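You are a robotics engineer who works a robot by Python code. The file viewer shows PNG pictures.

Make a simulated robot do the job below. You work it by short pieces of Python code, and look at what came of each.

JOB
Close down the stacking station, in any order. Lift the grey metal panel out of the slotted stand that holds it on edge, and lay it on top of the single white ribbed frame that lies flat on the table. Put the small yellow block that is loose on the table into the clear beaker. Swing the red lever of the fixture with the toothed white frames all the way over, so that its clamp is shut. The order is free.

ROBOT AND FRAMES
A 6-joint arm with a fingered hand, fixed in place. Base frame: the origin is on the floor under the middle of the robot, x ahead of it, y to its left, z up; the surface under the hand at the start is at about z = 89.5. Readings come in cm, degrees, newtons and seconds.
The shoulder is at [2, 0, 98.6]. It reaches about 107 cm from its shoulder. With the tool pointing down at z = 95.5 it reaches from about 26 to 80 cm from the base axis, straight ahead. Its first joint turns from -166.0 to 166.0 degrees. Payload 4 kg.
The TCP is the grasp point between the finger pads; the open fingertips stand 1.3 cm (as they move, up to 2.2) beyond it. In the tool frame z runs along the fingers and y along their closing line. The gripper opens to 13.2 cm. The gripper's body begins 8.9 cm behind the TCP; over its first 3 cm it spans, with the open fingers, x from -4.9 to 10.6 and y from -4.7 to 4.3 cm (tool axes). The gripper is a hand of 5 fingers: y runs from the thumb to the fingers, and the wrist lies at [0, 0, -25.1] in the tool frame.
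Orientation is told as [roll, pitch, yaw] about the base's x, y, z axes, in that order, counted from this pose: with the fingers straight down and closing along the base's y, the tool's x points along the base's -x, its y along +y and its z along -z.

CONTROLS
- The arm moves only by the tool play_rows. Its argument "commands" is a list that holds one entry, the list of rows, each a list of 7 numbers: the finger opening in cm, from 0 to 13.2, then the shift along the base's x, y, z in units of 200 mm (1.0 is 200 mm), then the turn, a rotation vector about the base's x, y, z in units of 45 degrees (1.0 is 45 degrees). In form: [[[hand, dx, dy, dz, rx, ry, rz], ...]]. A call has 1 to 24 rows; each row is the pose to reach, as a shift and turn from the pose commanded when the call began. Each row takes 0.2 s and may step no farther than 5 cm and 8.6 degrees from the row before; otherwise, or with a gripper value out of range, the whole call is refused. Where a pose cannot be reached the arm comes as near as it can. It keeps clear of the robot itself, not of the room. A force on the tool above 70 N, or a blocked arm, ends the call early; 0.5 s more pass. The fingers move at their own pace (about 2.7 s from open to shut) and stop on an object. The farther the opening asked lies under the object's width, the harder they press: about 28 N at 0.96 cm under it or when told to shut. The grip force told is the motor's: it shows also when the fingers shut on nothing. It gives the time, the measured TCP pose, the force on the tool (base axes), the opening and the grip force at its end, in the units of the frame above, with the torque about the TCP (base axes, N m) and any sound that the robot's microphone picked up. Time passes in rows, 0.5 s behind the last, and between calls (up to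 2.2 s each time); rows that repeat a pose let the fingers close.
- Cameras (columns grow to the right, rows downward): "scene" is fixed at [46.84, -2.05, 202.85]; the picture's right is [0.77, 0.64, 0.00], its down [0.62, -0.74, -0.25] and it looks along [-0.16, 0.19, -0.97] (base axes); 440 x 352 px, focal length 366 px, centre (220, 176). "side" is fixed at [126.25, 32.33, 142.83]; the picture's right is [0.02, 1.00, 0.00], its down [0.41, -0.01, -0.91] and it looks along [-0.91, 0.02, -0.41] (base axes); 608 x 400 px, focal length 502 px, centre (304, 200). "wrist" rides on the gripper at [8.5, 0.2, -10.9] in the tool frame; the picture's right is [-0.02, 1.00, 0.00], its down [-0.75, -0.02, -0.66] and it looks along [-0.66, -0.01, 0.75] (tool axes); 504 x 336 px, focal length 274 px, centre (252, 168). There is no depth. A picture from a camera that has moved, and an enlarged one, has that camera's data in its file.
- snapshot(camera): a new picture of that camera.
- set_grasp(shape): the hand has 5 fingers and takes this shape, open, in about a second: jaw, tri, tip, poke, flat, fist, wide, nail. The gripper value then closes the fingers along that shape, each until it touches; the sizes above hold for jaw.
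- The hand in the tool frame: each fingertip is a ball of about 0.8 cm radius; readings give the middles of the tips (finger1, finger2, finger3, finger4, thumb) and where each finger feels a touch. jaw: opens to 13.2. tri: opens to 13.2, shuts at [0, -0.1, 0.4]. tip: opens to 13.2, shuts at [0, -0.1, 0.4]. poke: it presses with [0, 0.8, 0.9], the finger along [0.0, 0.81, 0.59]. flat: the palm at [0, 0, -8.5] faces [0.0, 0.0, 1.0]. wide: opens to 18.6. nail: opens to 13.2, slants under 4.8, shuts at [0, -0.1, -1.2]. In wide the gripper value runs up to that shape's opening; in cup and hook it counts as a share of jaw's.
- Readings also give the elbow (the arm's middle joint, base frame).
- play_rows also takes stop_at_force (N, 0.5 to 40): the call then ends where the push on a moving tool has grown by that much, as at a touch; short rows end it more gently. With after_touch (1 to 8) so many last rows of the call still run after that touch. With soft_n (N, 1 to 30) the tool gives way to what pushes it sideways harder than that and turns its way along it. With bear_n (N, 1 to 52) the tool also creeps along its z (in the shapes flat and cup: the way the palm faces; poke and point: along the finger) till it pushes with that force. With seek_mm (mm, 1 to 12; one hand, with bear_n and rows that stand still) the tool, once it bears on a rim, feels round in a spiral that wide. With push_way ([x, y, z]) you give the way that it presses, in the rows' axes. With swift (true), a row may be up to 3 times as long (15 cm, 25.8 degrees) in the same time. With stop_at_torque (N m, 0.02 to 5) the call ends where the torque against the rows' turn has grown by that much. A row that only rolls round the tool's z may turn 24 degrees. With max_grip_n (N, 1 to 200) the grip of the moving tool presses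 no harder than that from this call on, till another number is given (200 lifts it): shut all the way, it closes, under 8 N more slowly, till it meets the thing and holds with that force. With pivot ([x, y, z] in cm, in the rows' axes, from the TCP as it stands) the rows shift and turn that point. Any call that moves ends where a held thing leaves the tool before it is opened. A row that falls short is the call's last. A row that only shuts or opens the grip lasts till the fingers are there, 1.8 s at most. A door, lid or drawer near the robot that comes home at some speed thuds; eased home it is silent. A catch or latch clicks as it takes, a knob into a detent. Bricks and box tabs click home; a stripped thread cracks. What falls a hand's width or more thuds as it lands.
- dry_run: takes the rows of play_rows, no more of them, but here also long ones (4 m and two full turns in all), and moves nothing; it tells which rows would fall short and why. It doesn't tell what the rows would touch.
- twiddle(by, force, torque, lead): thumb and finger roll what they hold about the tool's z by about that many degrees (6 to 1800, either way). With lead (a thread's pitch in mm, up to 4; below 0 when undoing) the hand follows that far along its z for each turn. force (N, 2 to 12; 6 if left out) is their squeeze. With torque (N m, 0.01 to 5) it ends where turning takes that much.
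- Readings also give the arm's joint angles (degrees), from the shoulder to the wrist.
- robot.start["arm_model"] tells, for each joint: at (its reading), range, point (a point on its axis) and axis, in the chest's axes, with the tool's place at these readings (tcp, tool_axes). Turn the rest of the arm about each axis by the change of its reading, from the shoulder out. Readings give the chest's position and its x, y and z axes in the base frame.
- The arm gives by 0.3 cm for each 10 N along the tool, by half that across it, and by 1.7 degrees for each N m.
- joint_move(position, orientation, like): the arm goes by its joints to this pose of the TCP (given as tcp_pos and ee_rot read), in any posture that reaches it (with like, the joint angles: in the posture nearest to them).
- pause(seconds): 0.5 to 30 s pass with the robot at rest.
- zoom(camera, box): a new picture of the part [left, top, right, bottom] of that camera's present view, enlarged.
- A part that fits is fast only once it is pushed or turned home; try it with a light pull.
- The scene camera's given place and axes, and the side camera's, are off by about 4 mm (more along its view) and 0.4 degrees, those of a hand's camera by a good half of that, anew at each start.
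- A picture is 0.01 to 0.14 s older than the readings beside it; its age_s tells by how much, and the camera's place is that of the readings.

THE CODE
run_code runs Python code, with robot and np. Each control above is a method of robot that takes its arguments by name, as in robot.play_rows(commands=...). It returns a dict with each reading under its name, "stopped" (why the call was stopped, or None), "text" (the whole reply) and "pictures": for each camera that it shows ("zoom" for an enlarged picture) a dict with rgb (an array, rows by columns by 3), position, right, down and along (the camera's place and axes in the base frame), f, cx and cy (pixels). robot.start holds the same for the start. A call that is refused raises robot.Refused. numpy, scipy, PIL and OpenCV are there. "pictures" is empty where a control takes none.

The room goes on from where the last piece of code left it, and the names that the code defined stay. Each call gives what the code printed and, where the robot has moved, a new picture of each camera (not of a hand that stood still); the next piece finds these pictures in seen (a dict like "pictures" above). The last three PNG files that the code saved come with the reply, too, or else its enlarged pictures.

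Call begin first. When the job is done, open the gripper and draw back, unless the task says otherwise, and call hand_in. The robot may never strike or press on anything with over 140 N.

Request:
begin()

```text
The code runs in /workdir/runs/start0.
time_s: 0.0
tcp_pos: [24.11, 41.7, 120.88]
ee_rot: [0.0, 0.0, -0.1]
contact_force: [-1.1, 0.0, -0.4]
ft_torque: [-0.02, 0.04, 0.05]
width: 13.19
grasp_force: 0.1
shape: jaw
fingertips: [[3.55, 7.45, 0.56], [1.22, 7.42, 0.47], [-1.19, 7.38, 0.51], [-3.53, 7.49, 0.56], [0.0, -7.61, 0.29]]
joint angles: [-61.9, 9.4, 0.0, 82.1, -0.4, 88.5, -27.7]
elbow: [7.36, 10.08, 142.62]
chest position: [0.02, -0.14, 98.59]
chest axes: [[1.0, -0.0004, 0.0], [0.0004, 1.0, 0.0], [0.0, 0.0, 1.0]]
at 0 s; pictures: scene, wrist, side
```

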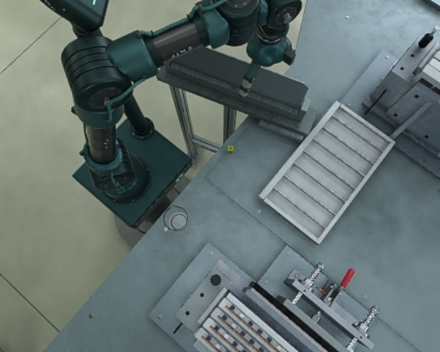

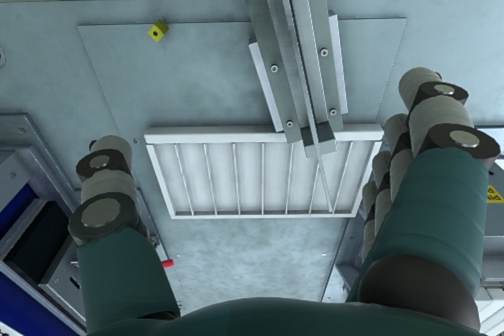

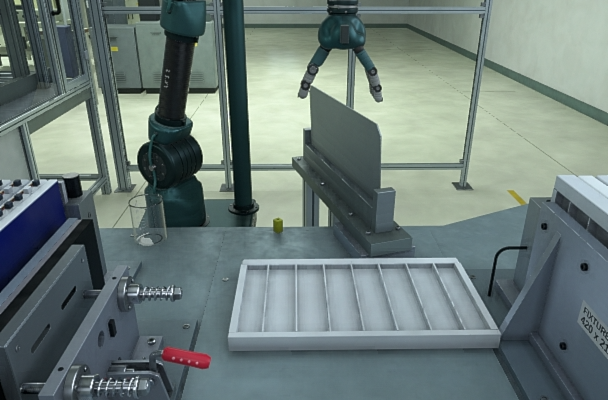

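```python
import numpy as np, cv2
from PIL import Image
print(robot.start.keys())
print(robot.start['arm_model'])
for k,v in robot.start['pictures'].items():
    print(k,{a:(b if a!='rgb' else b.shape) for a,b in v.items()})
def save(p,name,scale=1):
    im=Image.fromarray(p['rgb'])
    if scale!=1: im=im.resize((int(im.width*scale),int(im.height*scale)),Image.LANCZOS)
    im.save(name)
for k,v in robot.start['pictures'].items():
    save(v,k+'.png',2.5)
```

```text
dict_keys(['stopped', 'text', 'time_s', 'tcp_pos', 'ee_rot', 'contact_force', 'ft_torque', 'width', 'grasp_force', 'shape', 'fingertips', 'joint angles', 'elbow', 'chest position', 'chest axes', 'pictures', 'arm_model'])
{'at': [-61.93, 9.35, 0.0, 82.12, -0.38, 88.53, -27.67], 'range': [[-164.0, 164.0], [-84.0, 118.0], [0.0, 0.0], [2.0, 147.0], [-84.0, 84.0], [-115.0, 115.0], [-172.0, 172.0]], 'point': [[2.0, 0.0, -17.61], [2.0, 0.0, 0.0], [3.04, 1.96, 13.46], [7.35, 10.03, 44.21], [20.25, 34.23, 47.54], [24.16, 41.67, 47.32], [24.15, 41.67, 40.32]], 'axis': [[0.0, 0.0, -1.0], [-0.8824, 0.4705, 0.0], [0.0, 0.0, 0.0], [-0.8824, 0.4705, 0.0], [-0.0121, -0.0227, -0.9997], [-0.8855, 0.4647, 0.0002], [-0.0002, 0.0, -1.0]], 'slides': [False, False, False, False, False, False, False], 'tcp': [24.15, 41.67, 22.19], 'tool_axes': [[-1.0, 0.0003, 0.0002], [0.0003, 1.0, 0.0], [-0.0002, 0.0, -1.0]]}
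scene {'position': array([ 46.84,  -2.05, 202.85]), 'right': array([0.7689, 0.6394, 0.    ]), 'down': array([ 0.6194, -0.7448, -0.2483]), 'along': array([-0.1588,  0.1909, -0.9687]), 'f': 366.2, 'cx': 220.0, 'cy': 176.0, 'age_s': 0.074, 'rgb': (352, 440, 3)}
wrist {'position': array([ 15.58,  41.78, 131.84]), 'right': array([2.250e-02, 9.998e-01, 1.000e-04]), 'down': array([ 0.7521, -0.017 ,  0.6588]), 'along': array([ 0.6587, -0.0149, -0.7523]), 'f': 273.6, 'cx': 252.0, 'cy': 168.0, 'age_s': 0.046, 'rgb': (336, 504, 3)}
side {'position': array([126.25,  32.33, 142.83]), 'right': array([0.0177, 0.9998, 0.    ]), 'down': array([ 0.4092, -0.0072, -0.9124]), 'along': array([-0.9123,  0.0161, -0.4092]), 'f': 502.5, 'cx': 304.0, 'cy': 200.0, 'age_s': 0.094, 'rgb': (400, 608, 3)}
at 0 s; pictures: scene.png, wrist.png, side.png
```

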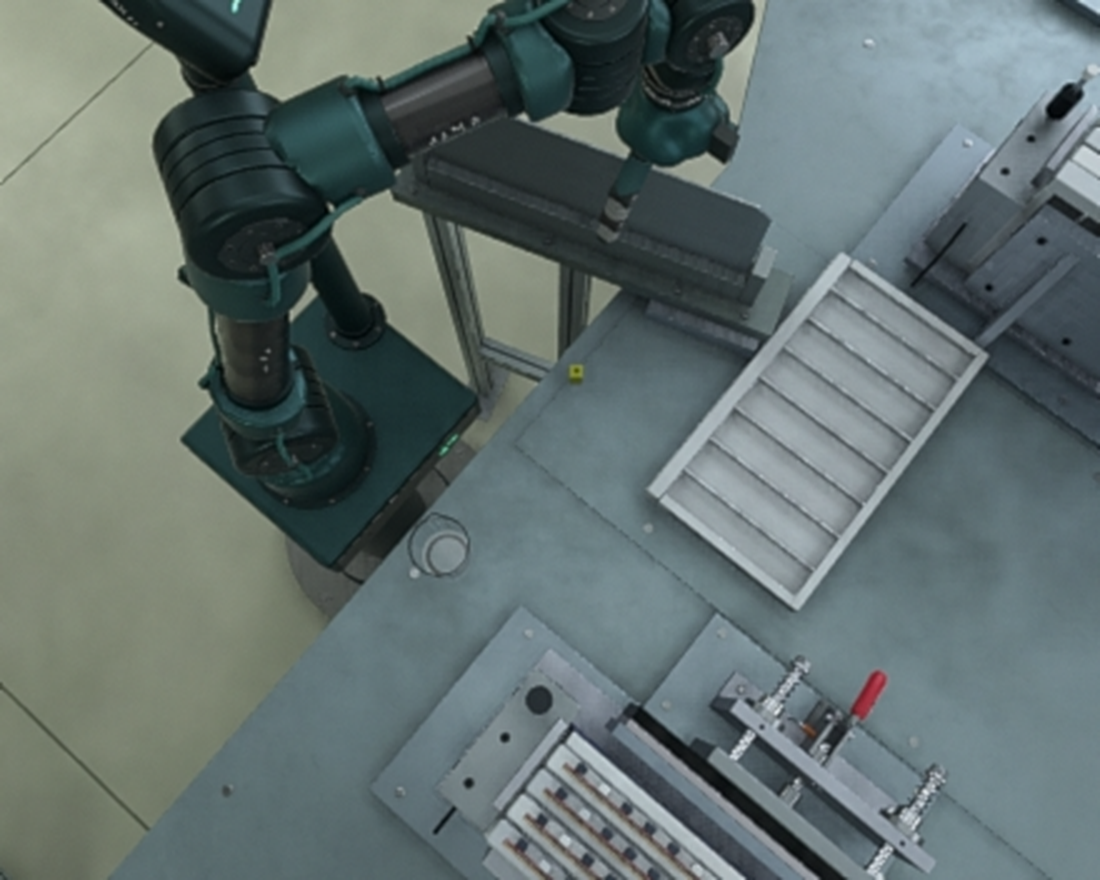

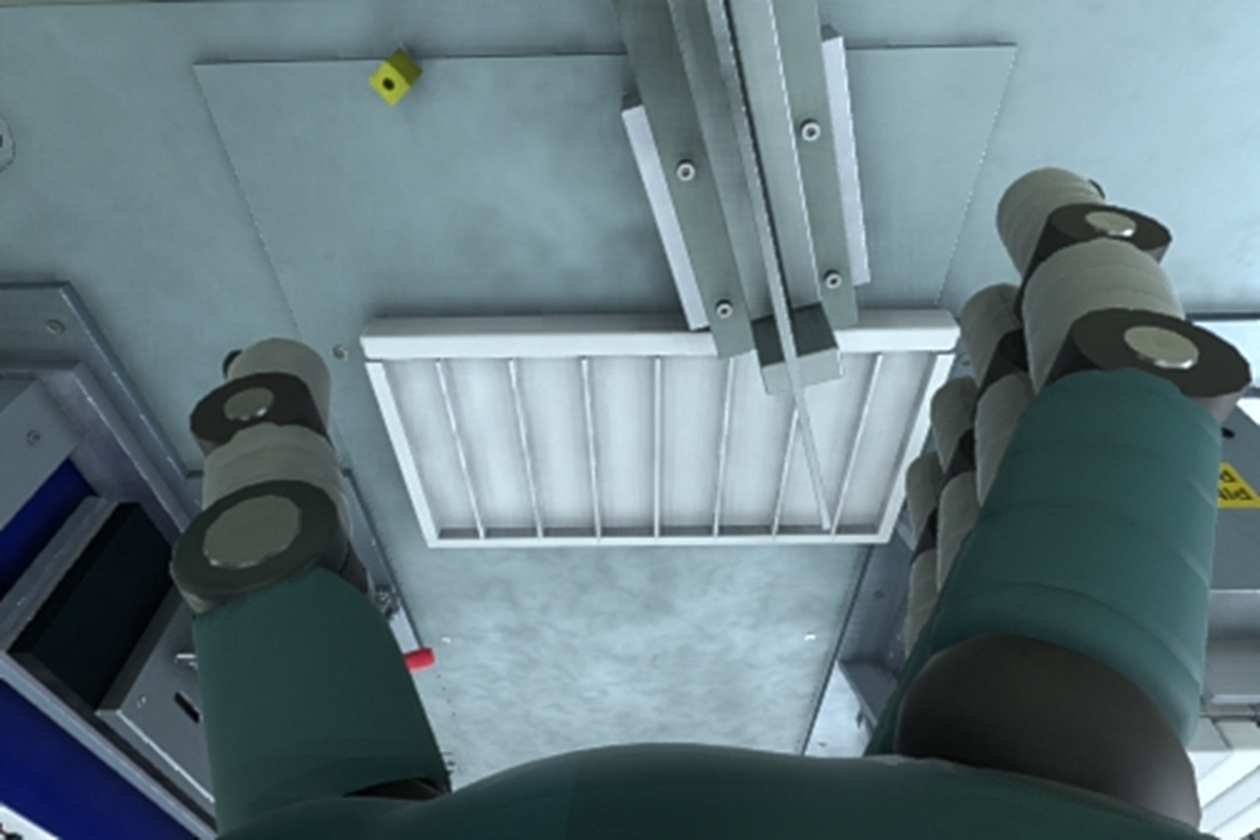

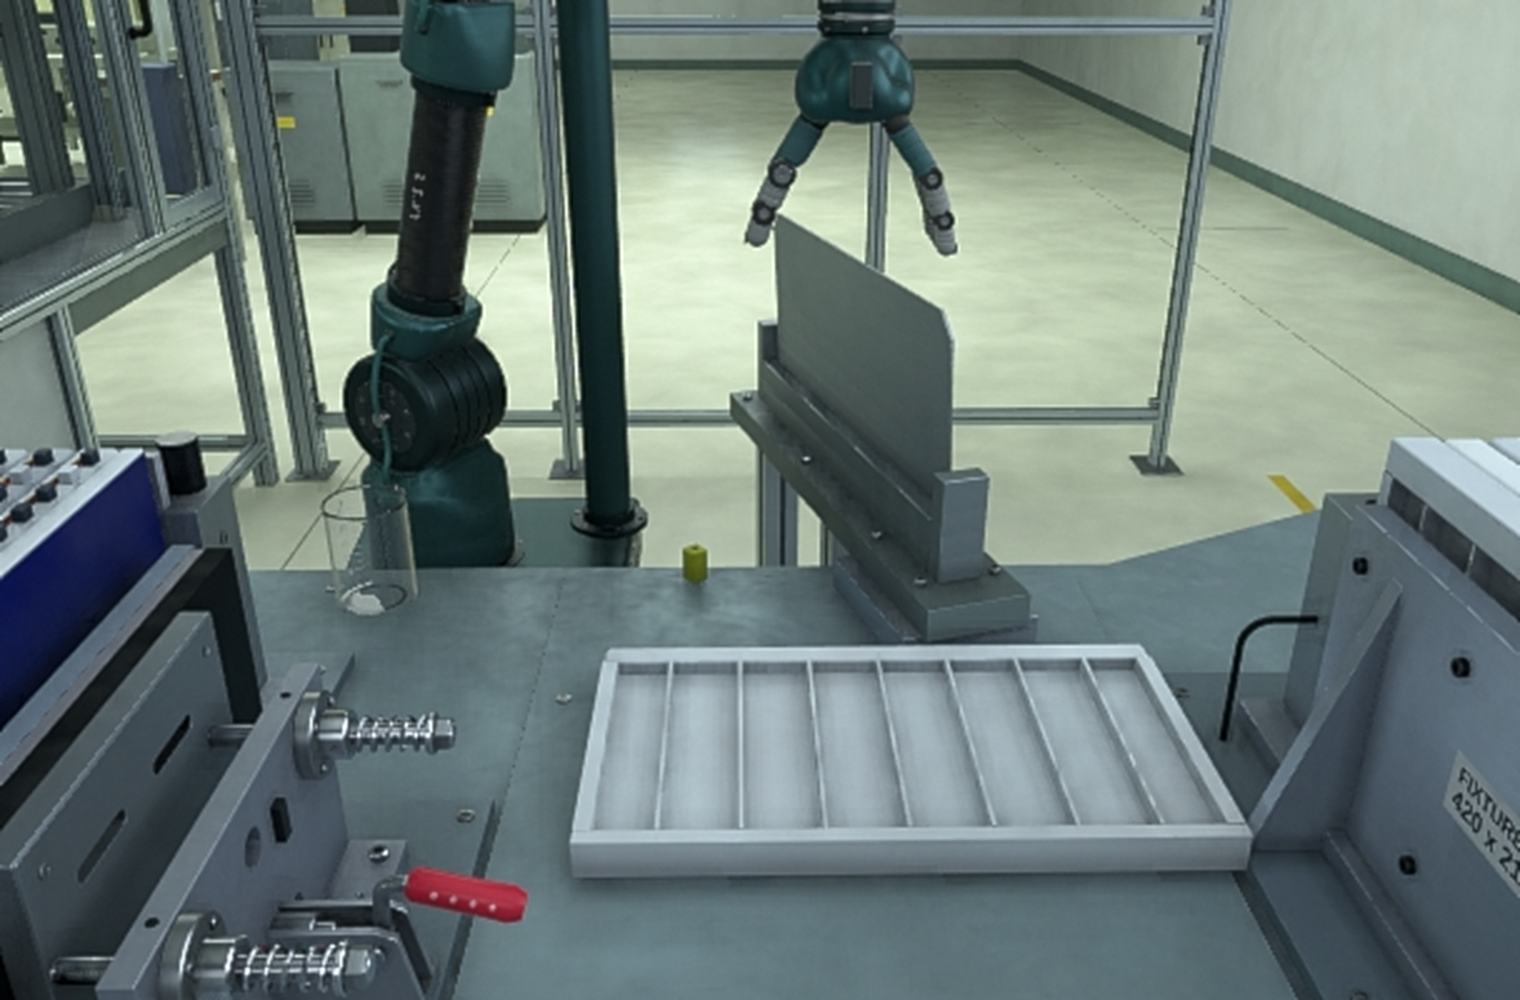

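```python
def ray(p,u,v):
    d=p['along']+p['right']*(u-p['cx'])/p['f']+p['down']*(v-p['cy'])/p['f']
    return p['position'],d/np.linalg.norm(d)
def onz(p,u,v,z):
    o,d=ray(p,u,v); return o+d*(z-o[2])/d[2]
def proj(p,X):
    X=np.asarray(X,float)-p['position']
    a=X@p['along']
    return np.stack([p['cx']+p['f']*(X@p['right'])/a,p['cy']+p['f']*(X@p['down'])/a],-1)
def tri(*obs):
    A=np.zeros((3,3));b=np.zeros(3);rs=[]
    for p,u,v in obs:
        o,d=ray(p,u,v);M=np.eye(3)-np.outer(d,d);A+=M;b+=M@o;rs.append((o,M))
    X=np.linalg.solve(A,b)
    return X.round(2),[round(float(np.linalg.norm(M@(X-o))),2) for o,M in rs]
def zoom(cam,box,name=None,scale=1):
    p=robot.zoom(camera=cam,box=box)['pictures']['zoom']
    if name: save(p,name,scale)
    return p
S0=robot.start['pictures']
z1=zoom('scene',[270,245,400,349],'z1.png',2)
z2=zoom('side',[40,255,260,400],'z2.png',2)
print({a:(b if a!='rgb' else b.shape) for a,b in z1.items()})
print({a:(b if a!='rgb' else b.shape) for a,b in z2.items()})
```

```text
{'position': array([ 46.84,  -2.05, 202.85]), 'right': array([0.7689, 0.6394, 0.    ]), 'down': array([ 0.6194, -0.7448, -0.2483]), 'along': array([-0.1588,  0.1909, -0.9687]), 'f': 1239.5, 'cx': -169.2, 'cy': -233.5, 'age_s': 0.074, 'rgb': (352, 440, 3)}
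{'position': array([126.25,  32.33, 142.83]), 'right': array([0.0177, 0.9998, 0.    ]), 'down': array([ 0.4092, -0.0072, -0.9124]), 'along': array([-0.9123,  0.0161, -0.4092]), 'f': 1386.3, 'cx': 728.8, 'cy': -151.7, 'age_s': 0.094, 'rgb': (400, 608, 3)}
at 0 s; pictures: z1.png, z2.png
```

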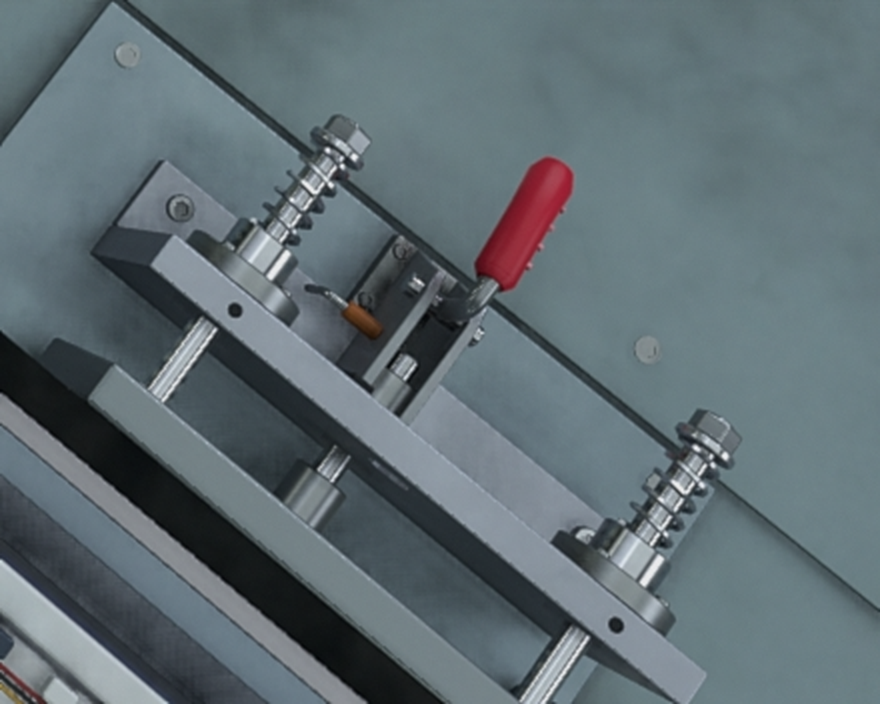

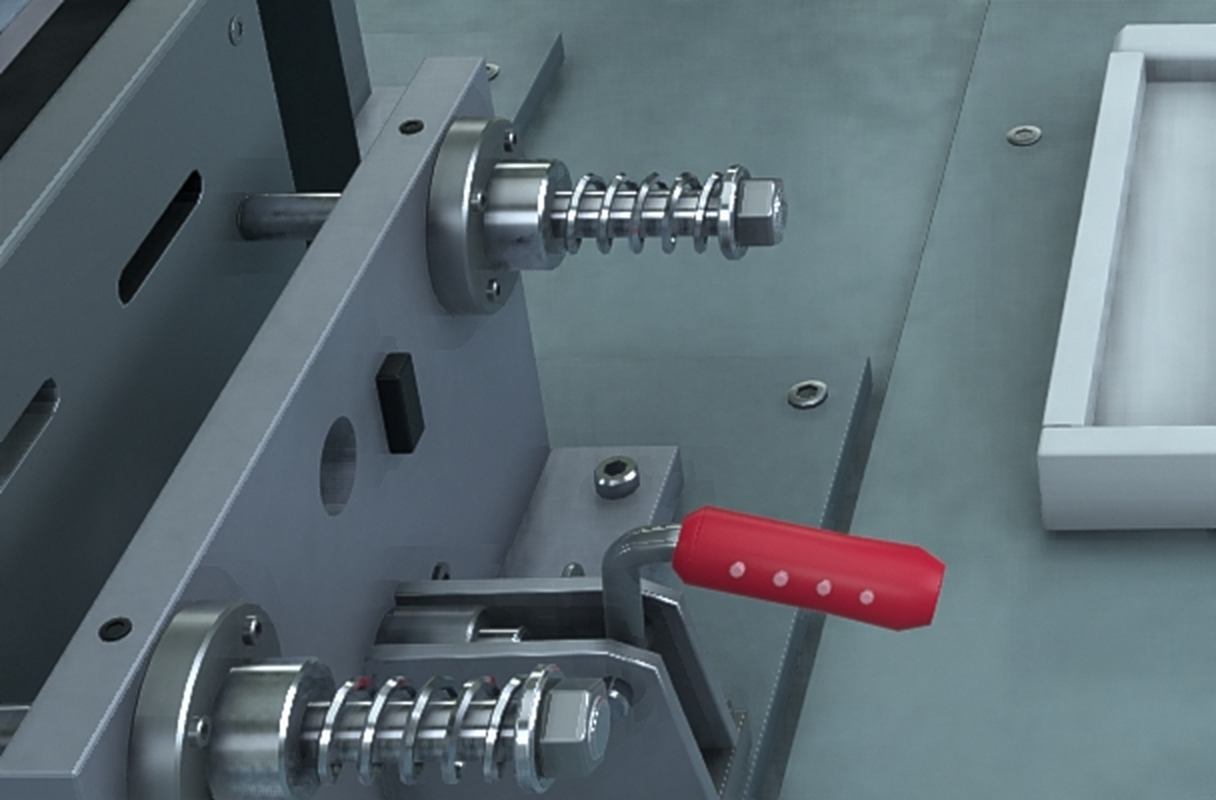

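```python
z3=zoom('scene',[312,262,367,306],'z3.png',2.5)
z4=zoom('side',[105,325,220,400],'z4.png',2)
z5=zoom('side',[210,75,490,270],'z5.png',2)
```

```text
at 0 s; pictures: z3.png, z4.png, z5.png
```

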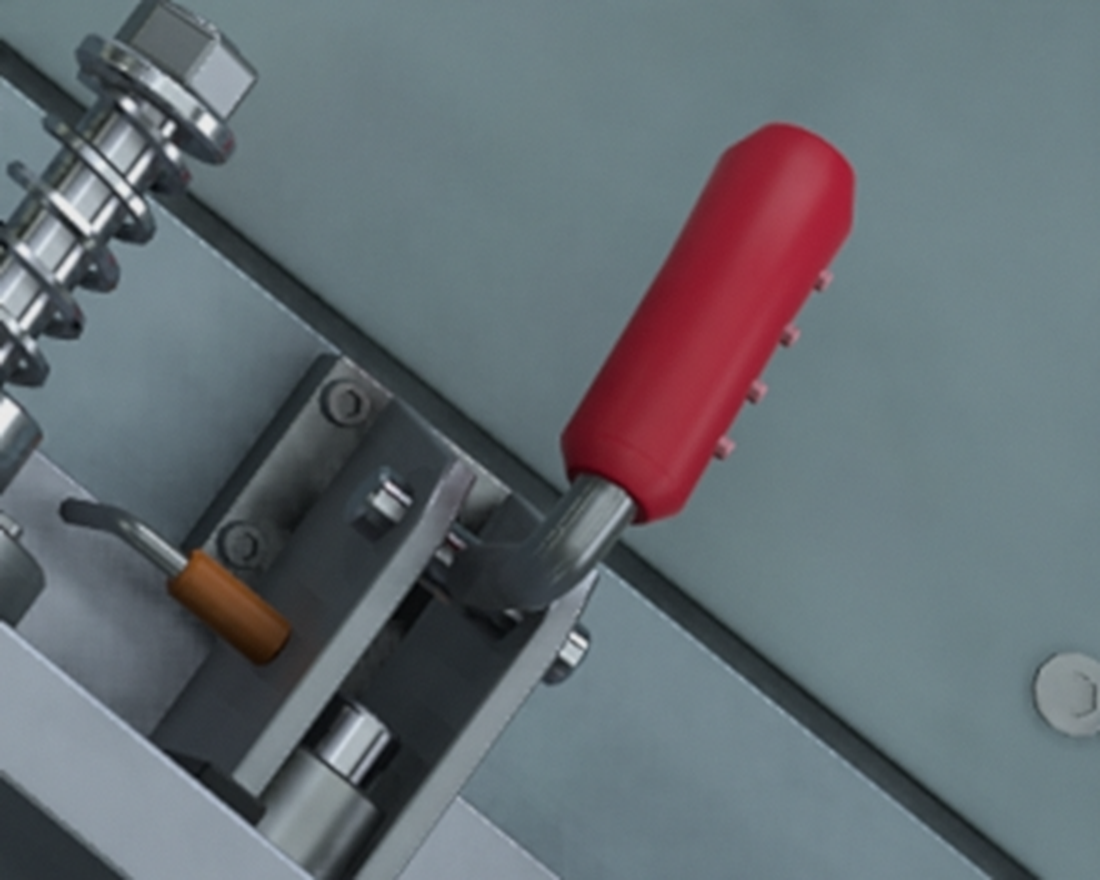

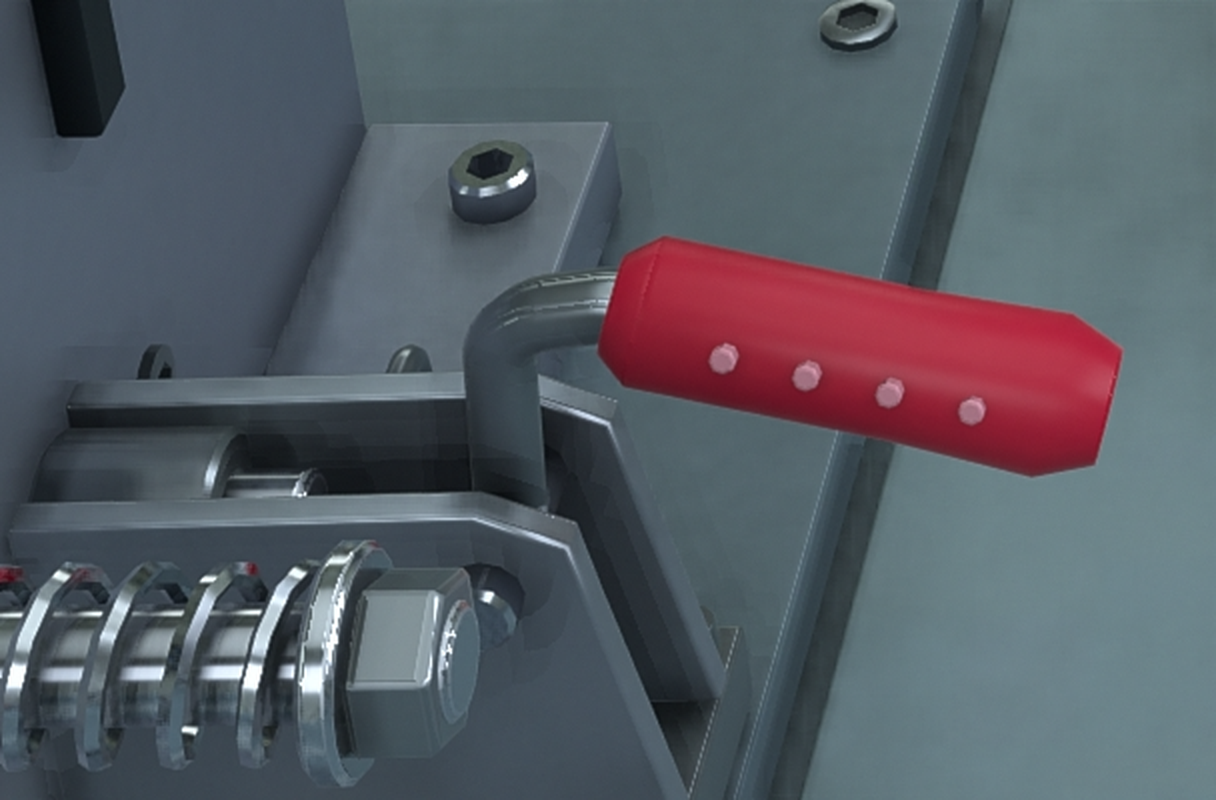

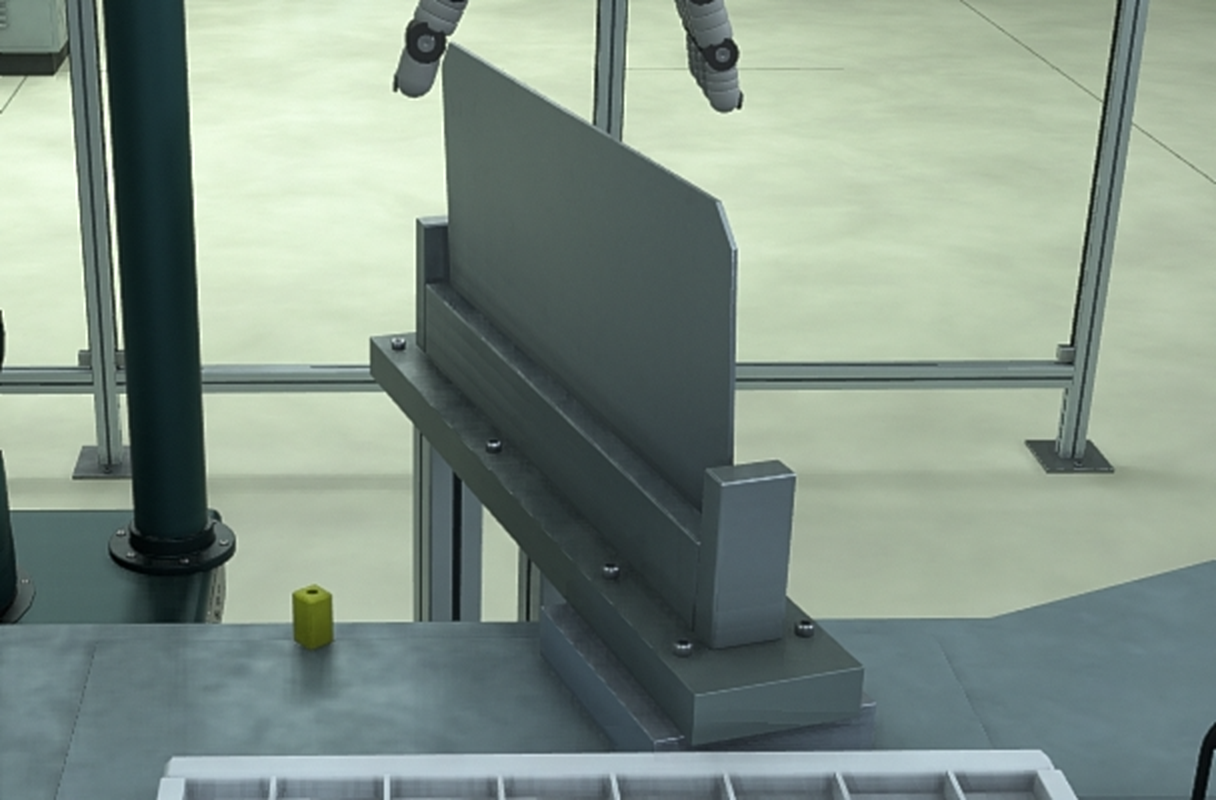

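```python
z6=zoom('scene',[150,25,330,169],'z6.png',2.5)
z7=zoom('scene',[245,95,435,247],'z7.png',2.5)
z8=zoom('side',[215,240,515,365],'z8.png',2)
print({a:(b if a!='rgb' else b.shape) for a,b in z8.items()})
```

```text
{'position': array([126.25,  32.33, 142.83]), 'right': array([0.0177, 0.9998, 0.    ]), 'down': array([ 0.4092, -0.0072, -0.9124]), 'along': array([-0.9123,  0.0161, -0.4092]), 'f': 1018.4, 'cx': 180.4, 'cy': -5.3, 'age_s': 0.094, 'rgb': (400, 608, 3)}
at 0 s; pictures: z6.png, z7.png, z8.png
```

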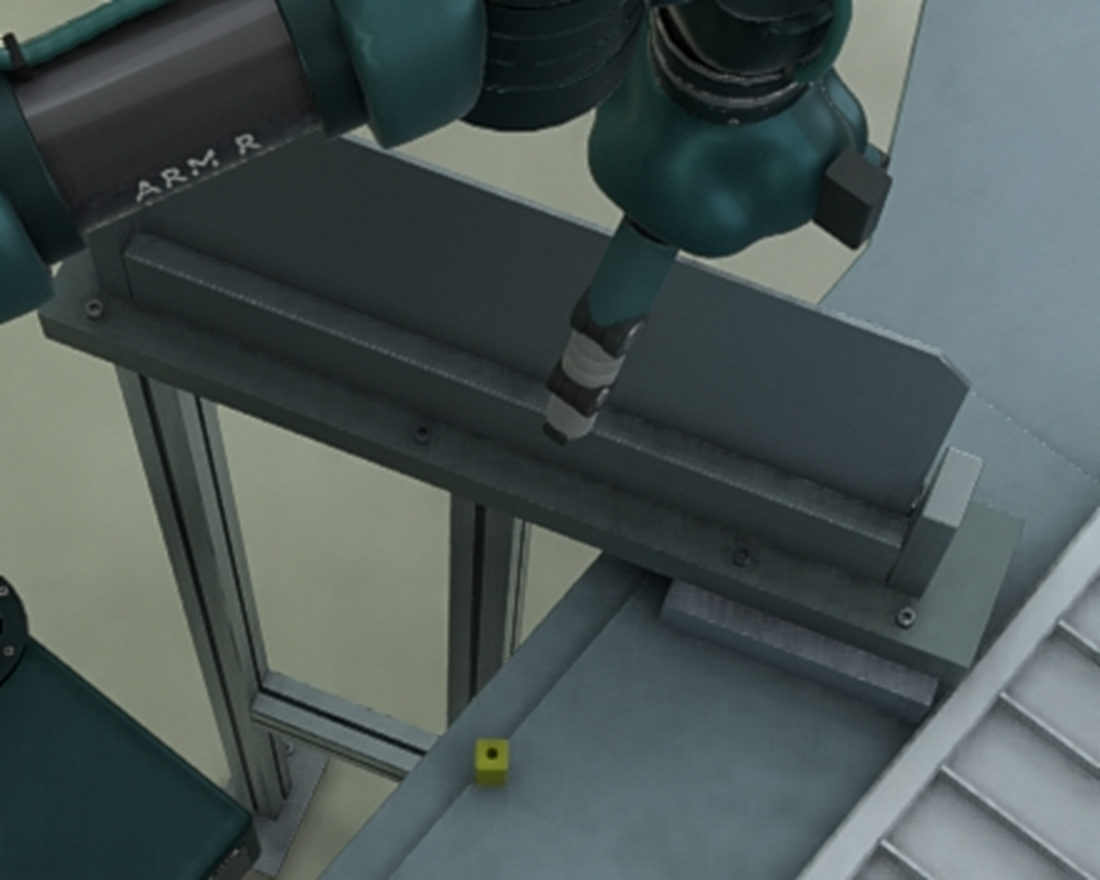

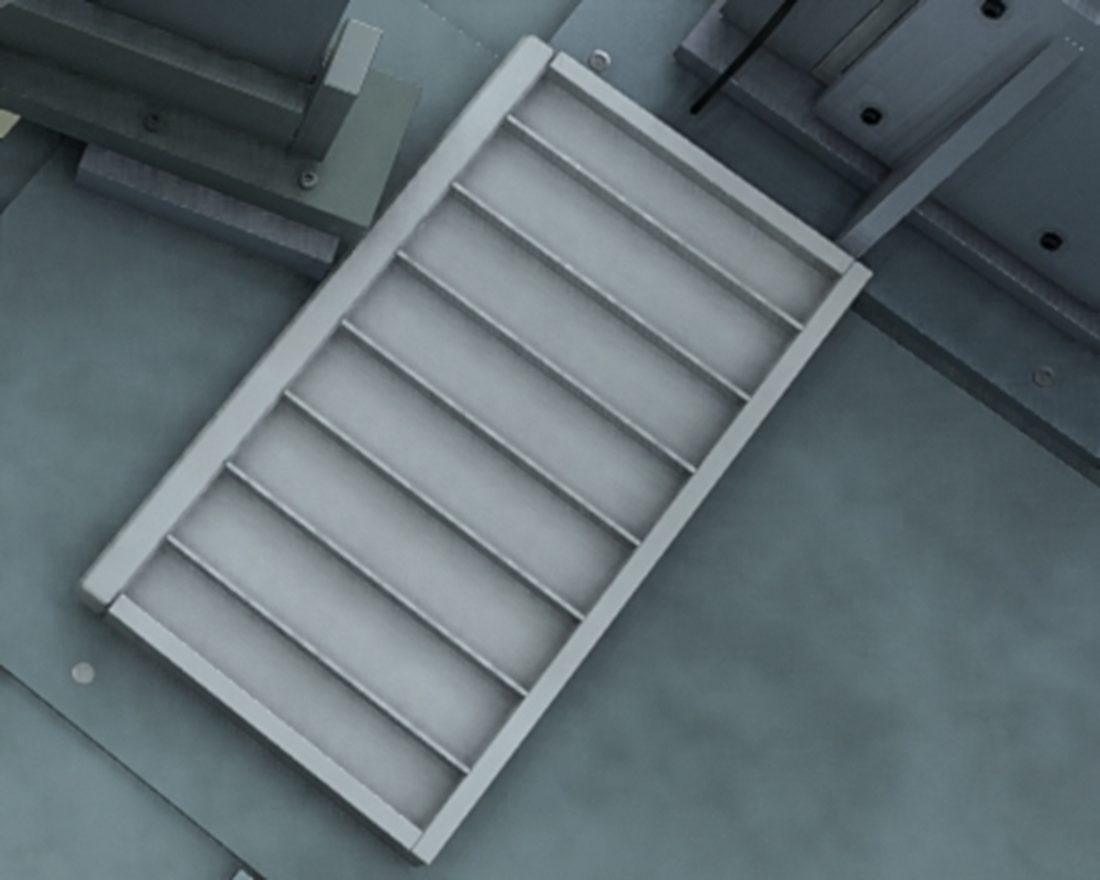

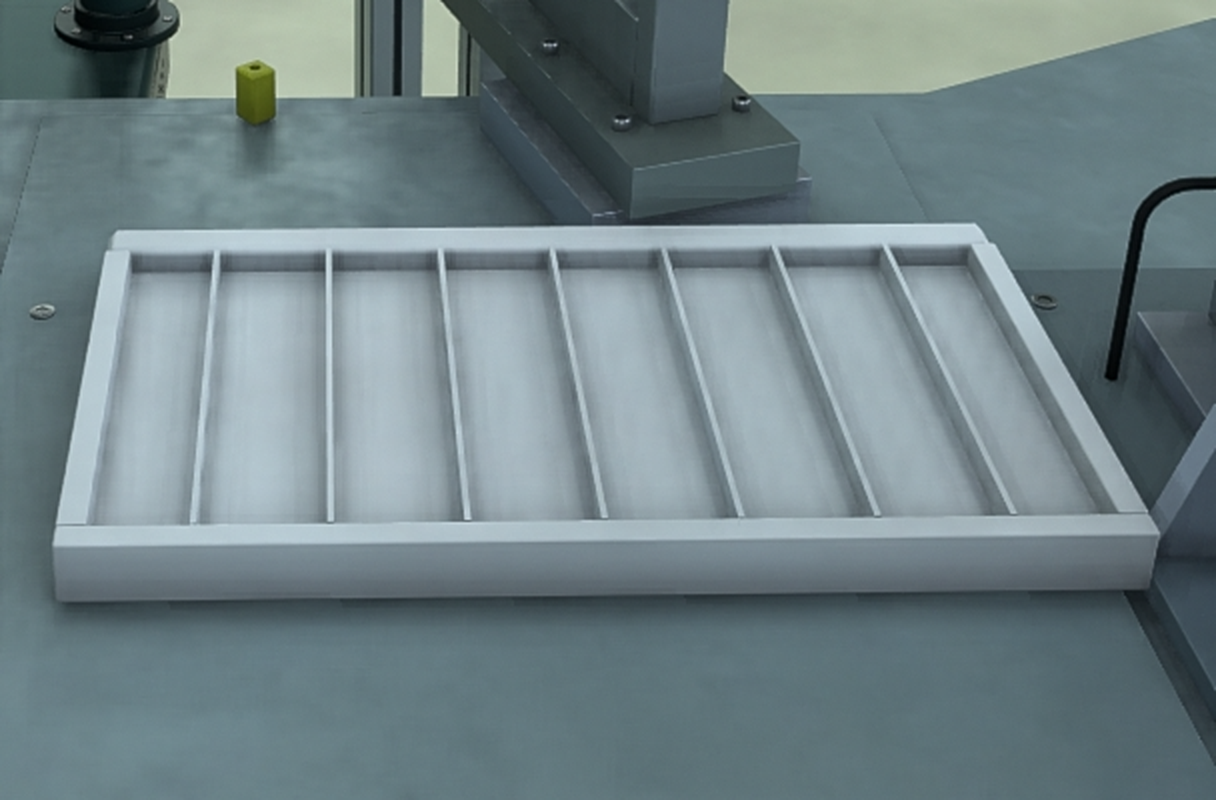

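```python
def O(p,u,v,s): return (p,u/s,v/s)
W=S0['wrist']
print('frame near-left (+x,-y) top',tri(O(z7,431,855,2.5),O(z8,54,546,2),O(W,429,546,2.5)))
print('frame (+x,+y) top',tri(O(z7,873,272,2.5),O(z8,1159,533,2),O(W,890,543,2.5)))
print('frame (-x,-y) top',tri(O(z7,80,583,2.5),O(z8,113,231,2),O(W,361,337,2.5)))
print('frame (-x,+y) top',tri(O(z7,531,35,2.5),O(z8,978,224,2),O(W,958,326,2.5)))
print('block top',tri(O(z6,492,753,2.5),O(z8,255,67,2),O(W,388,84,2.5)))
print('table screw',tri(O(z7,83,673,2.5),O(z8,42,312,2),O(W,340,352,2.5)))
print('panel top chamfer a',tri(O(z6,940,351,2.5),O(z5,718,200,2)))
print('panel top chamfer b',tri(O(z6,969,386,2.5),O(z5,735,249,2)))
print('panel top chamfer a wrist',tri(O(z6,940,351,2.5),O(z5,718,200,2),O(W,826,528,2.5)))
print('stand screw',tri(O(z6,906,617,2.5),O(z5,683,645,2),O(W,724,309,2.5)))
print('stand screw2',tri(O(z6,741,556,2.5),O(z5,611,568,2),O(W,686,171,2.5)))
print('stand screw3',tri(O(z6,422,434,2.5),O(z5,493,443,2)))
print('stand screw4',tri(O(z6,94,308,2.5),O(z5,398,342,2)))
print('post top corner',tri(O(z6,960,529,2.5),O(z5,720,482,2)),tri(O(z6,983,461,2.5),O(z5,795,473,2)))
print('jaw top corner far',tri(O(z6,127,254,2.5),O(z5,427,285,2)))
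print('lever tip',tri(O(z3,815,145,2.5),O(z4,1110,408,2)))
print('lever handle base',tri(O(z3,605,495,2.5),O(z4,607,305,2)))
print('lever pivot +x',tri(O(z3,578,655,2.5),O(z4,497,615,2)))
print('bolt 1 tip',tri(O(z1,352,127,2),O(z2,780,212,2)))
print('bolt 2 tip',tri(O(z1,722,423,2),O(z2,600,725,2)))
```

```text
frame near-left (+x,-y) top (array([64.71, 22.37, 92.59]), [0.5, 0.51, 0.04])
frame (+x,+y) top (array([64.78, 63.88, 92.72]), [0.18, 0.33, 0.26])
frame (-x,-y) top (array([41.98, 22.35, 92.48]), [0.19, 0.37, 0.22])
frame (-x,+y) top (array([41.99, 63.59, 92.5 ]), [0.12, 0.1, 0.03])
block top (array([25.67, 28.57, 93.07]), [0.11, 0.29, 0.22])
table screw (array([45.03, 19.16, 89.92]), [0.18, 0.35, 0.2])
panel top chamfer a (array([ 33.47,  47.87, 117.02]), [0.08, 0.08])
panel top chamfer b (array([ 35.13,  48.48, 115.14]), [0.03, 0.03])
panel top chamfer a wrist (array([ 33.47,  47.89, 117.03]), [0.06, 0.1, 0.03])
stand screw (array([37.89, 46.86, 96.17]), [0.11, 0.2, 0.14])
stand screw2 (array([29.38, 44.22, 96.19]), [0.09, 0.17, 0.21])
stand screw3 (array([12.38, 38.84, 96.33]), [0.1, 0.1])
stand screw4 (array([-5.57, 33.32, 96.41]), [0.1, 0.1])
post top corner (array([ 37.84,  48.09, 104.71]), [0.13, 0.13]) (array([ 36.58,  51.79, 104.56]), [0.06, 0.06])
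jaw top corner far (array([ -4.12,  35.21, 100.87]), [0.07, 0.07])
lever tip (array([75.38, 21.45, 97.18]), [0.38, 0.38])
lever handle base (array([75.37, 15.49, 98.83]), [0.33, 0.33])
lever pivot +x (array([77.16, 14.13, 95.65]), [0.23, 0.23])
bolt 1 tip (array([ 66.9 ,  16.38, 102.04]), [0.26, 0.26])
bolt 2 tip (array([ 84.35,  16.46, 102.05]), [0.29, 0.29])
at 0 s; pictures: none, as the robot has not moved
```

```python
z9=zoom('scene',[145,195,210,247],'z9.png',2)
z10=zoom('side',[95,180,205,255],'z10.png',2)
z11=zoom('wrist',[115,0,205,60],'z11.png',2)
# panel plane
dpan=np.array([np.cos(np.radians(17.3)),np.sin(np.radians(17.3)),0]); npan=np.array([-dpan[1],dpan[0],0])
def onplane(p,u,v,P0,n):
    o,d=ray(p,u,v); return o+d*((np.asarray(P0)-o)@n)/(d@n)
P0=np.array([33.47,47.88,117.02])
for uv in [(449,42),(443,70),(718,200),(735,249),(447,215)]:
    X=onplane(z5,uv[0]/2,uv[1]/2,P0,npan); print(X.round(2),((X-P0)@dpan).round(2))
for uv in [(345,138),(610,236),(680,260),(940,351)]:
    X=onz(z6,uv[0]/2.5,uv[1]/2.5,117.02); print(X.round(2),((X-P0)@dpan).round(2),((X-P0)@npan).round(2))
```

```text
[ -3.15  36.47 116.98] -38.36
[ -4.23  36.14 115.01] -39.48
[ 33.31  47.83 116.94] -0.16
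[ 35.24  48.43 115.16] 1.85
[ -3.34  36.42 105.82] -38.55
[  7.47  39.66 117.02] -27.27 -0.12
[ 19.31  43.29 117.02] -14.88 -0.17
[ 22.34  44.31 117.02] -11.69 -0.1
[ 33.47  47.97 117.02] 0.02 0.08
at 0 s; pictures: z9.png, z10.png, z11.png
```

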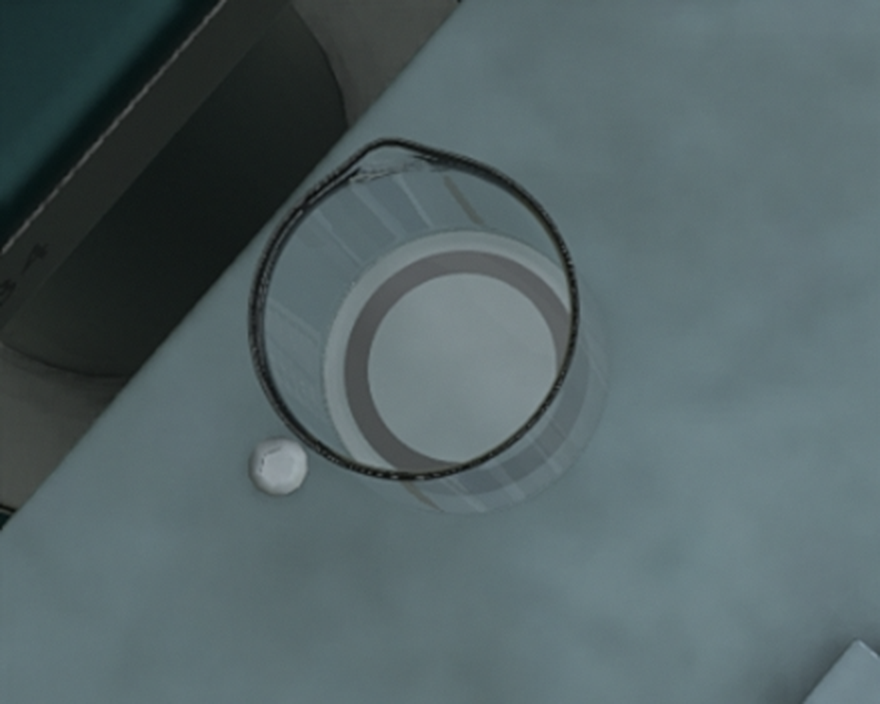

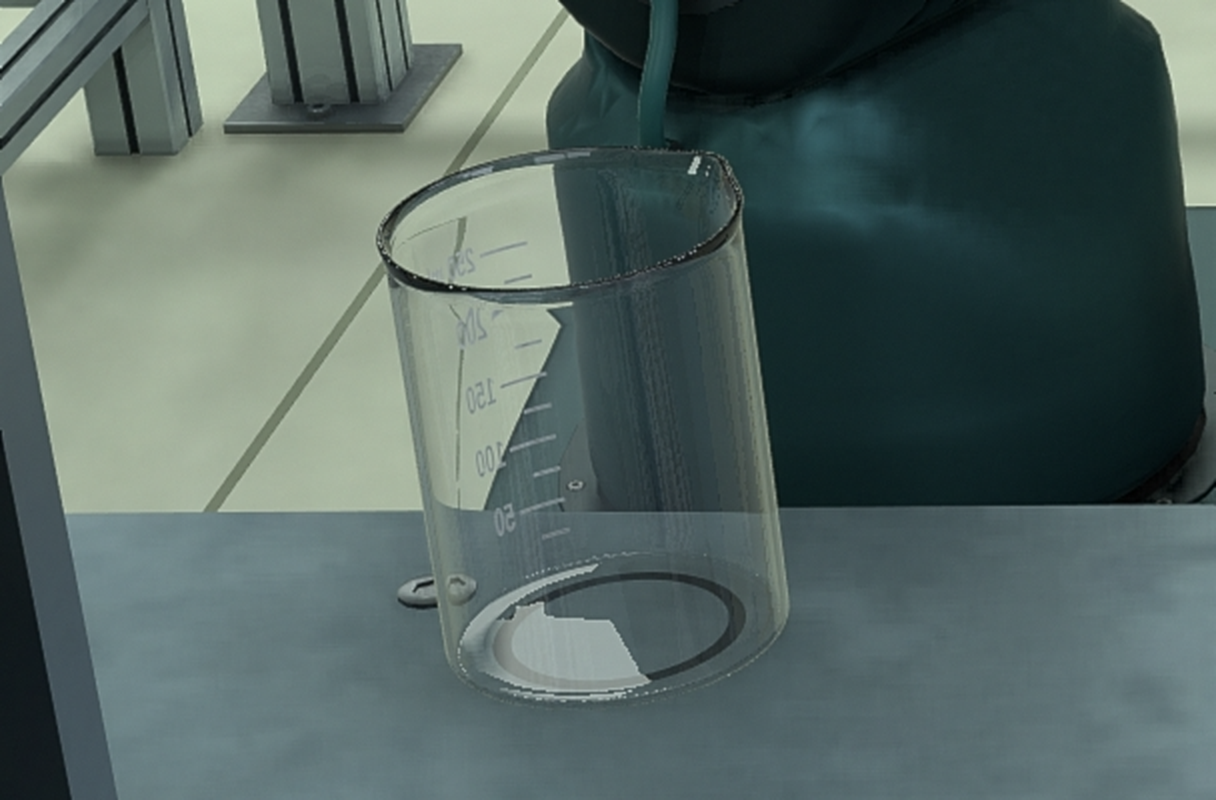

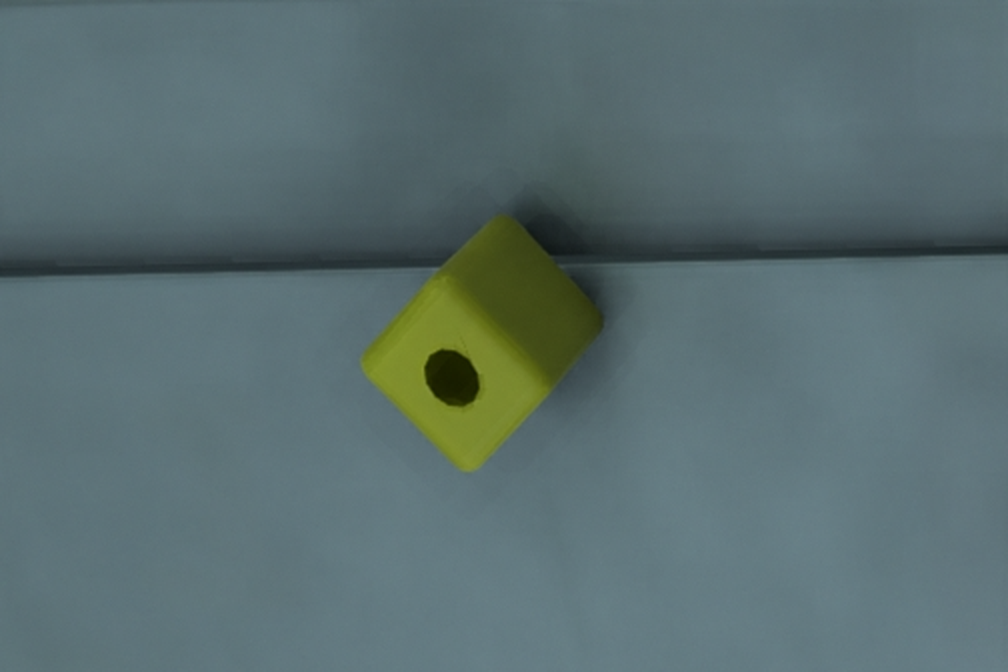

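```python
from scipy.spatial.transform import Rotation as Rot, Slerp
from scipy.optimize import least_squares
print('rim centre',tri(O(z9,413,315,2),O(z10,560,224,2)))
print('bottom centre',tri(O(z9,462,368,2),O(z10,620,630,2)))
print('rim', onz(z9,251/2,315/2,99.3),onz(z9,577/2,315/2,99.3))
cs=[onz(z11,u/2,v/2,93.0) for u,v in [(444,272),(358,364),(470,477),(552,390)]]
print(np.round(cs,2),np.mean(cs,0))
for i in range(4):
    e=cs[(i+1)%4]-cs[i]; print(np.linalg.norm(e).round(2),np.degrees(np.arctan2(e[1],e[0])).round(1))
AM=robot.start['arm_model']
CH=np.array(robot.start['chest position'])
IDX=[0,1,3,4,5,6]
def fk(q,pts=False):
    R=np.eye(3);t=np.zeros(3);P=[]
    for i in IDX:
        a=np.array(AM['axis'][i]);a/=np.linalg.norm(a);p=np.array(AM['point'][i])
        P.append(R@p+t+CH)
        Ri=Rot.from_rotvec(a*np.radians(q[i]-AM['at'][i])).as_matrix()
        t=R@(p-Ri@p)+t;R=R@Ri
    tcp=R@np.array(AM['tcp'])+t+CH
    Rt=R@np.array(AM['tool_axes']).T
    return (tcp,Rt,np.array(P)) if pts else (tcp,Rt)
R0=np.diag([-1.,1,-1])
def Rof(rpy): return Rot.from_euler('xyz',rpy,degrees=True).as_matrix()@R0
def rpyof(R): return Rot.from_matrix(R@R0.T).as_euler('xyz',degrees=True)
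def Rx(a): return Rot.from_euler('x',a,degrees=True).as_matrix()
def Ry(a): return Rot.from_euler('y',a,degrees=True).as_matrix()
def Rz(a): return Rot.from_euler('z',a,degrees=True).as_matrix()
def ik(p,R,q0):
    q0=np.array(q0,float)
    lo=np.array([AM['range'][i][0] for i in IDX]);hi=np.array([AM['range'][i][1] for i in IDX])
    def full(x):
        q=np.zeros(7);q[IDX]=x;return q
    def res(x):
        t,Rt=fk(full(x));return np.r_[t-p,30*Rot.from_matrix(Rt@R.T).as_rotvec()]
    s=least_squares(res,np.clip(q0[IDX],lo+.01,hi-.01),bounds=(lo,hi))
    return full(s.x).round(1),round(float(np.linalg.norm(s.fun)),2)
q0=robot.start['joint angles']
print(fk(q0))
for nm,p,R in [('block',[25.7,28.6,92],Rof([0,0,-48])),('block',[25.7,28.6,92],Rof([0,0,42])),('beaker',[28,3,100],Rof([0,0,0])),('panel',[15.5,42.3,114.5],Rof([0,0,17.3])),('lift',[15.5,42.3,128],Rof([0,0,17.3])),
   ('over',[63,40,114],Rof([0,0,90])),('t30',[53,40,109],Ry(-30)@Rof([0,0,90])),('t60',[42,40,94],Ry(-60)@Rof([0,0,90])),('t75',[42,40,94],Ry(-75)@Rof([0,0,90])),('t90',[42,40,94],Ry(-90)@Rof([0,0,90])),
   ('lever',[75.4,19.5,97.5],Rof([0,0,90])),('lever',[75.4,19.5,97.5],Rof([0,0,-90])),('lever',[75.4,13,102],Rof([0,0,-90]))]:
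    print(nm,ik(np.array(p),R,q0))
```

```text
rim centre (array([28.09,  0.56, 98.9 ]), [0.25, 0.25])
bottom centre (array([28.09,  0.61, 89.7 ]), [0.25, 0.25])
rim [25.46662664 -1.38931184 99.3       ] [30.71567732  2.97568101 99.3       ]
[[24.62 28.99 93.  ]
 [25.58 27.73 93.  ]
 [26.86 28.73 93.  ]
 [25.91 29.94 93.  ]] [25.74244878 28.84487331 93.        ]
1.58 -52.9
1.63 37.9
1.54 128.0
1.6 -143.7
(array([ 24.20787076,  41.55537233, 120.75130355]), array([[-1.00000004e+00, -4.88399492e-05, -2.11126689e-04],
       [-4.88412218e-05,  1.00000004e+00,  5.95791246e-06],
       [ 2.11126407e-04,  6.02822415e-06, -9.99999998e-01]]))
block (array([-50.5,  10.1,   0. , 131.6,  -0. ,  38.3,   8.5]), 0.0)
block (array([-50.5,  10.1,   0. , 131.6,  -0. ,  38.3, -81.5]), 0.0)
beaker (array([ -6.9, -10.6,   0. , 138.8,  -0. ,  51.9, -83.1]), 0.0)
panel (array([-72.4,   6. ,   0. ,  96.4,  -0. ,  77.6, -34.9]), 0.0)
lift (array([-72.4,   7.6,   0. ,  72.7,  -0. ,  99.7, -34.9]), 0.0)
over (array([ -33.3,   55.6,    0. ,   11.5,   -0. ,  111.1, -146.6]), 1.53)
t30 (array([ -51. ,   23.3,    0. ,   86.7,   33.3,   44.9, -157.9]), 0.0)
t60 (array([ -74.8,   32.6,    0. ,  125.6,   56.7,   -1.5, -116.4]), 0.0)
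t75 (array([ -79.4,   42.7,    0. ,  128.5,   73.4,   -7.8, -101.4]), 0.0)
t90 (array([-80.6,  50. ,   0. , 127.7,  84. ,  -8.9, -93.2]), 2.96)
lever (array([ -12.1,   58.9,    0. ,   31.1,  -26.6,   90. , -141.2]), 0.0)
lever (array([-15. ,  56.3,   0. ,  36.7,   0. ,  87. ,  15. ]), 0.0)
lever (array([-10.1,  53.4,   0. ,  35.7,  -0. ,  91. ,  10.2]), 0.0)
at 0 s; pictures: none, as the robot has not moved
```

```python
ST={'p':np.array(robot.start['tcp_pos']),'R':Rof(robot.start['ee_rot']),'h':13.2,'last':robot.start}
def show(r,extra=True):
    print('t',r['time_s'],'tcp',r['tcp_pos'],'rot',r['ee_rot'],'F',r['contact_force'],'T',r['ft_torque'],'w',r['width'],'g',r['grasp_force'],'stop:',r['stopped'])
    if extra:
        known=('time_s','tcp_pos','ee_rot','contact_force','ft_torque','width','grasp_force','chest','elbow','shape')
        for l in r['text'].split('\n'):
            if not l.startswith(known): print('   ',l)
def sync():
    r=ST['last'];ST['p']=np.array(r['tcp_pos'],float);ST['R']=Rof(r['ee_rot'])
def mkrows(poses):
    rows=[]
    for p,R,h in poses:
        rv=Rot.from_matrix(R@ST['R'].T).as_rotvec(degrees=True)
        rows.append([float(h),*map(float,(np.array(p)-ST['p'])/20),*map(float,rv/45)])
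    return rows
def play(poses,quiet=False,**kw):
    r=None
    for i in range(0,len(poses),24):
        ch=poses[i:i+24]
        r=robot.play_rows(commands=[mkrows(ch)],**kw)
        ST['last']=r;ST['h']=ch[-1][2]
        if r['stopped'] or 'soft_n' in kw or 'bear_n' in kw:
            sync()
            if r['stopped']: break
        else:
            ST['p']=np.array(ch[-1][0],float);ST['R']=ch[-1][1]
    if not quiet: show(r)
    return r
def interp(p0,Ra,p1,Rb,h,step=2.5,astep=6):
    ang=np.linalg.norm(Rot.from_matrix(Rb@Ra.T).as_rotvec(degrees=True))
    n=max(1,int(np.ceil(max(np.linalg.norm(p1-p0)/step,ang/astep))))
    sl=Slerp([0,1],Rot.from_matrix([Ra,Rb]))
    return [(p0+(p1-p0)*k/n,sl(k/n).as_matrix(),h) for k in range(1,n+1)]
def move(p=None,R=None,h=None,d=None,step=2.5,astep=6,hold=0,quiet=False,**kw):
    p=ST['p'].copy() if p is None else np.array(p,float)
    if d is not None: p=p+np.array(d,float)
    R=ST['R'] if R is None else R
    h=ST['h'] if h is None else h
    ps=interp(ST['p'],ST['R'],p,R,h,step,astep)
    ps+= [ps[-1]]*hold
    return play(ps,quiet,**kw)
def grip(h,n=2,**kw): return play([(ST['p'],ST['R'],h)]*n,**kw)
def shape(s):
    r=robot.set_grasp(shape=s);ST['last']=r;ST['h']=min(13.2,r['width']);show(r);return r
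def dry(p,R,h=None):
    r=robot.dry_run(commands=[mkrows(interp(ST['p'],ST['R'],np.array(p,float),R,ST['h'],4.9,8.5)[-1:])]);print(r['text'])
move(d=[0,0,4])
move([42,20,125])
move([45,16,112])
grip(0.3,3)
za=zoom('side',[140,60,360,205],'za.png',2)
```

```text
t 0.8 tcp [24.3, 41.76, 124.78] rot [0.1, 0.0, -0.2] F [-0.7, 0.4, -0.3] T [-0.03, -0.02, -0.05] w 13.19 g 0.0 stop: None
    fingertips: [[3.55, 7.45, 0.56], [1.22, 7.42, 0.47], [-1.19, 7.38, 0.51], [-3.53, 7.49, 0.56], [0.0, -7.61, 0.29]]
    joint angles: [-62.0, 10.2, 0.0, 74.4, 0.3, 95.3, -28.2]
    joints allow a turn about the tool's z of: [200.0, -150.0]
t 3.7 tcp [41.98, 19.92, 124.82] rot [0.0, 0.1, -0.2] F [-0.5, 0.3, -0.4] T [-0.03, -0.02, -0.01] w 13.19 g 0.1 stop: None
    fingertips: [[3.55, 7.45, 0.56], [1.22, 7.42, 0.47], [-1.19, 7.38, 0.51], [-3.53, 7.49, 0.56], [0.0, -7.61, 0.29]]
    joint angles: [-26.6, 6.9, 0.0, 78.7, 1.0, 94.4, -64.3]
    joints allow a turn about the tool's z of: [240.0, -110.0]
t 5.3 tcp [45.12, 16.22, 111.81] rot [0.0, 0.1, -0.1] F [0.8, -0.4, -0.3] T [0.01, -0.03, 0.0] w 13.19 g 0.1 stop: None
    fingertips: [[3.55, 7.45, 0.56], [1.22, 7.42, 0.47], [-1.19, 7.38, 0.51], [-3.53, 7.49, 0.56], [0.0, -7.61, 0.29]]
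    joint angles: [-20.5, 8.2, 0.0, 97.8, -0.1, 74.0, -69.3]
    joints allow a turn about the tool's z of: [240.0, -100.0]
t 11.2 tcp [45.11, 16.22, 111.84] rot [0.0, 0.0, -0.1] F [0.4, -0.7, -0.2] T [-0.01, -0.02, 0.02] w 0.4 g 0.1 stop: None
    mean force: [0.06, 0.02, 0.04]
    fingertips: [[3.54, 0.87, 0.64], [1.23, 0.93, 0.6], [-1.24, 0.94, 0.6], [-3.46, 0.89, 0.64], [-0.03, -1.27, 0.2]]
    joint angles: [-20.6, 8.2, 0.0, 97.8, 0.0, 74.0, -69.4]
    joints allow a turn about the tool's z of: [240.0, -100.0]
at 11 s; pictures: scene, wrist, side, za.png
```

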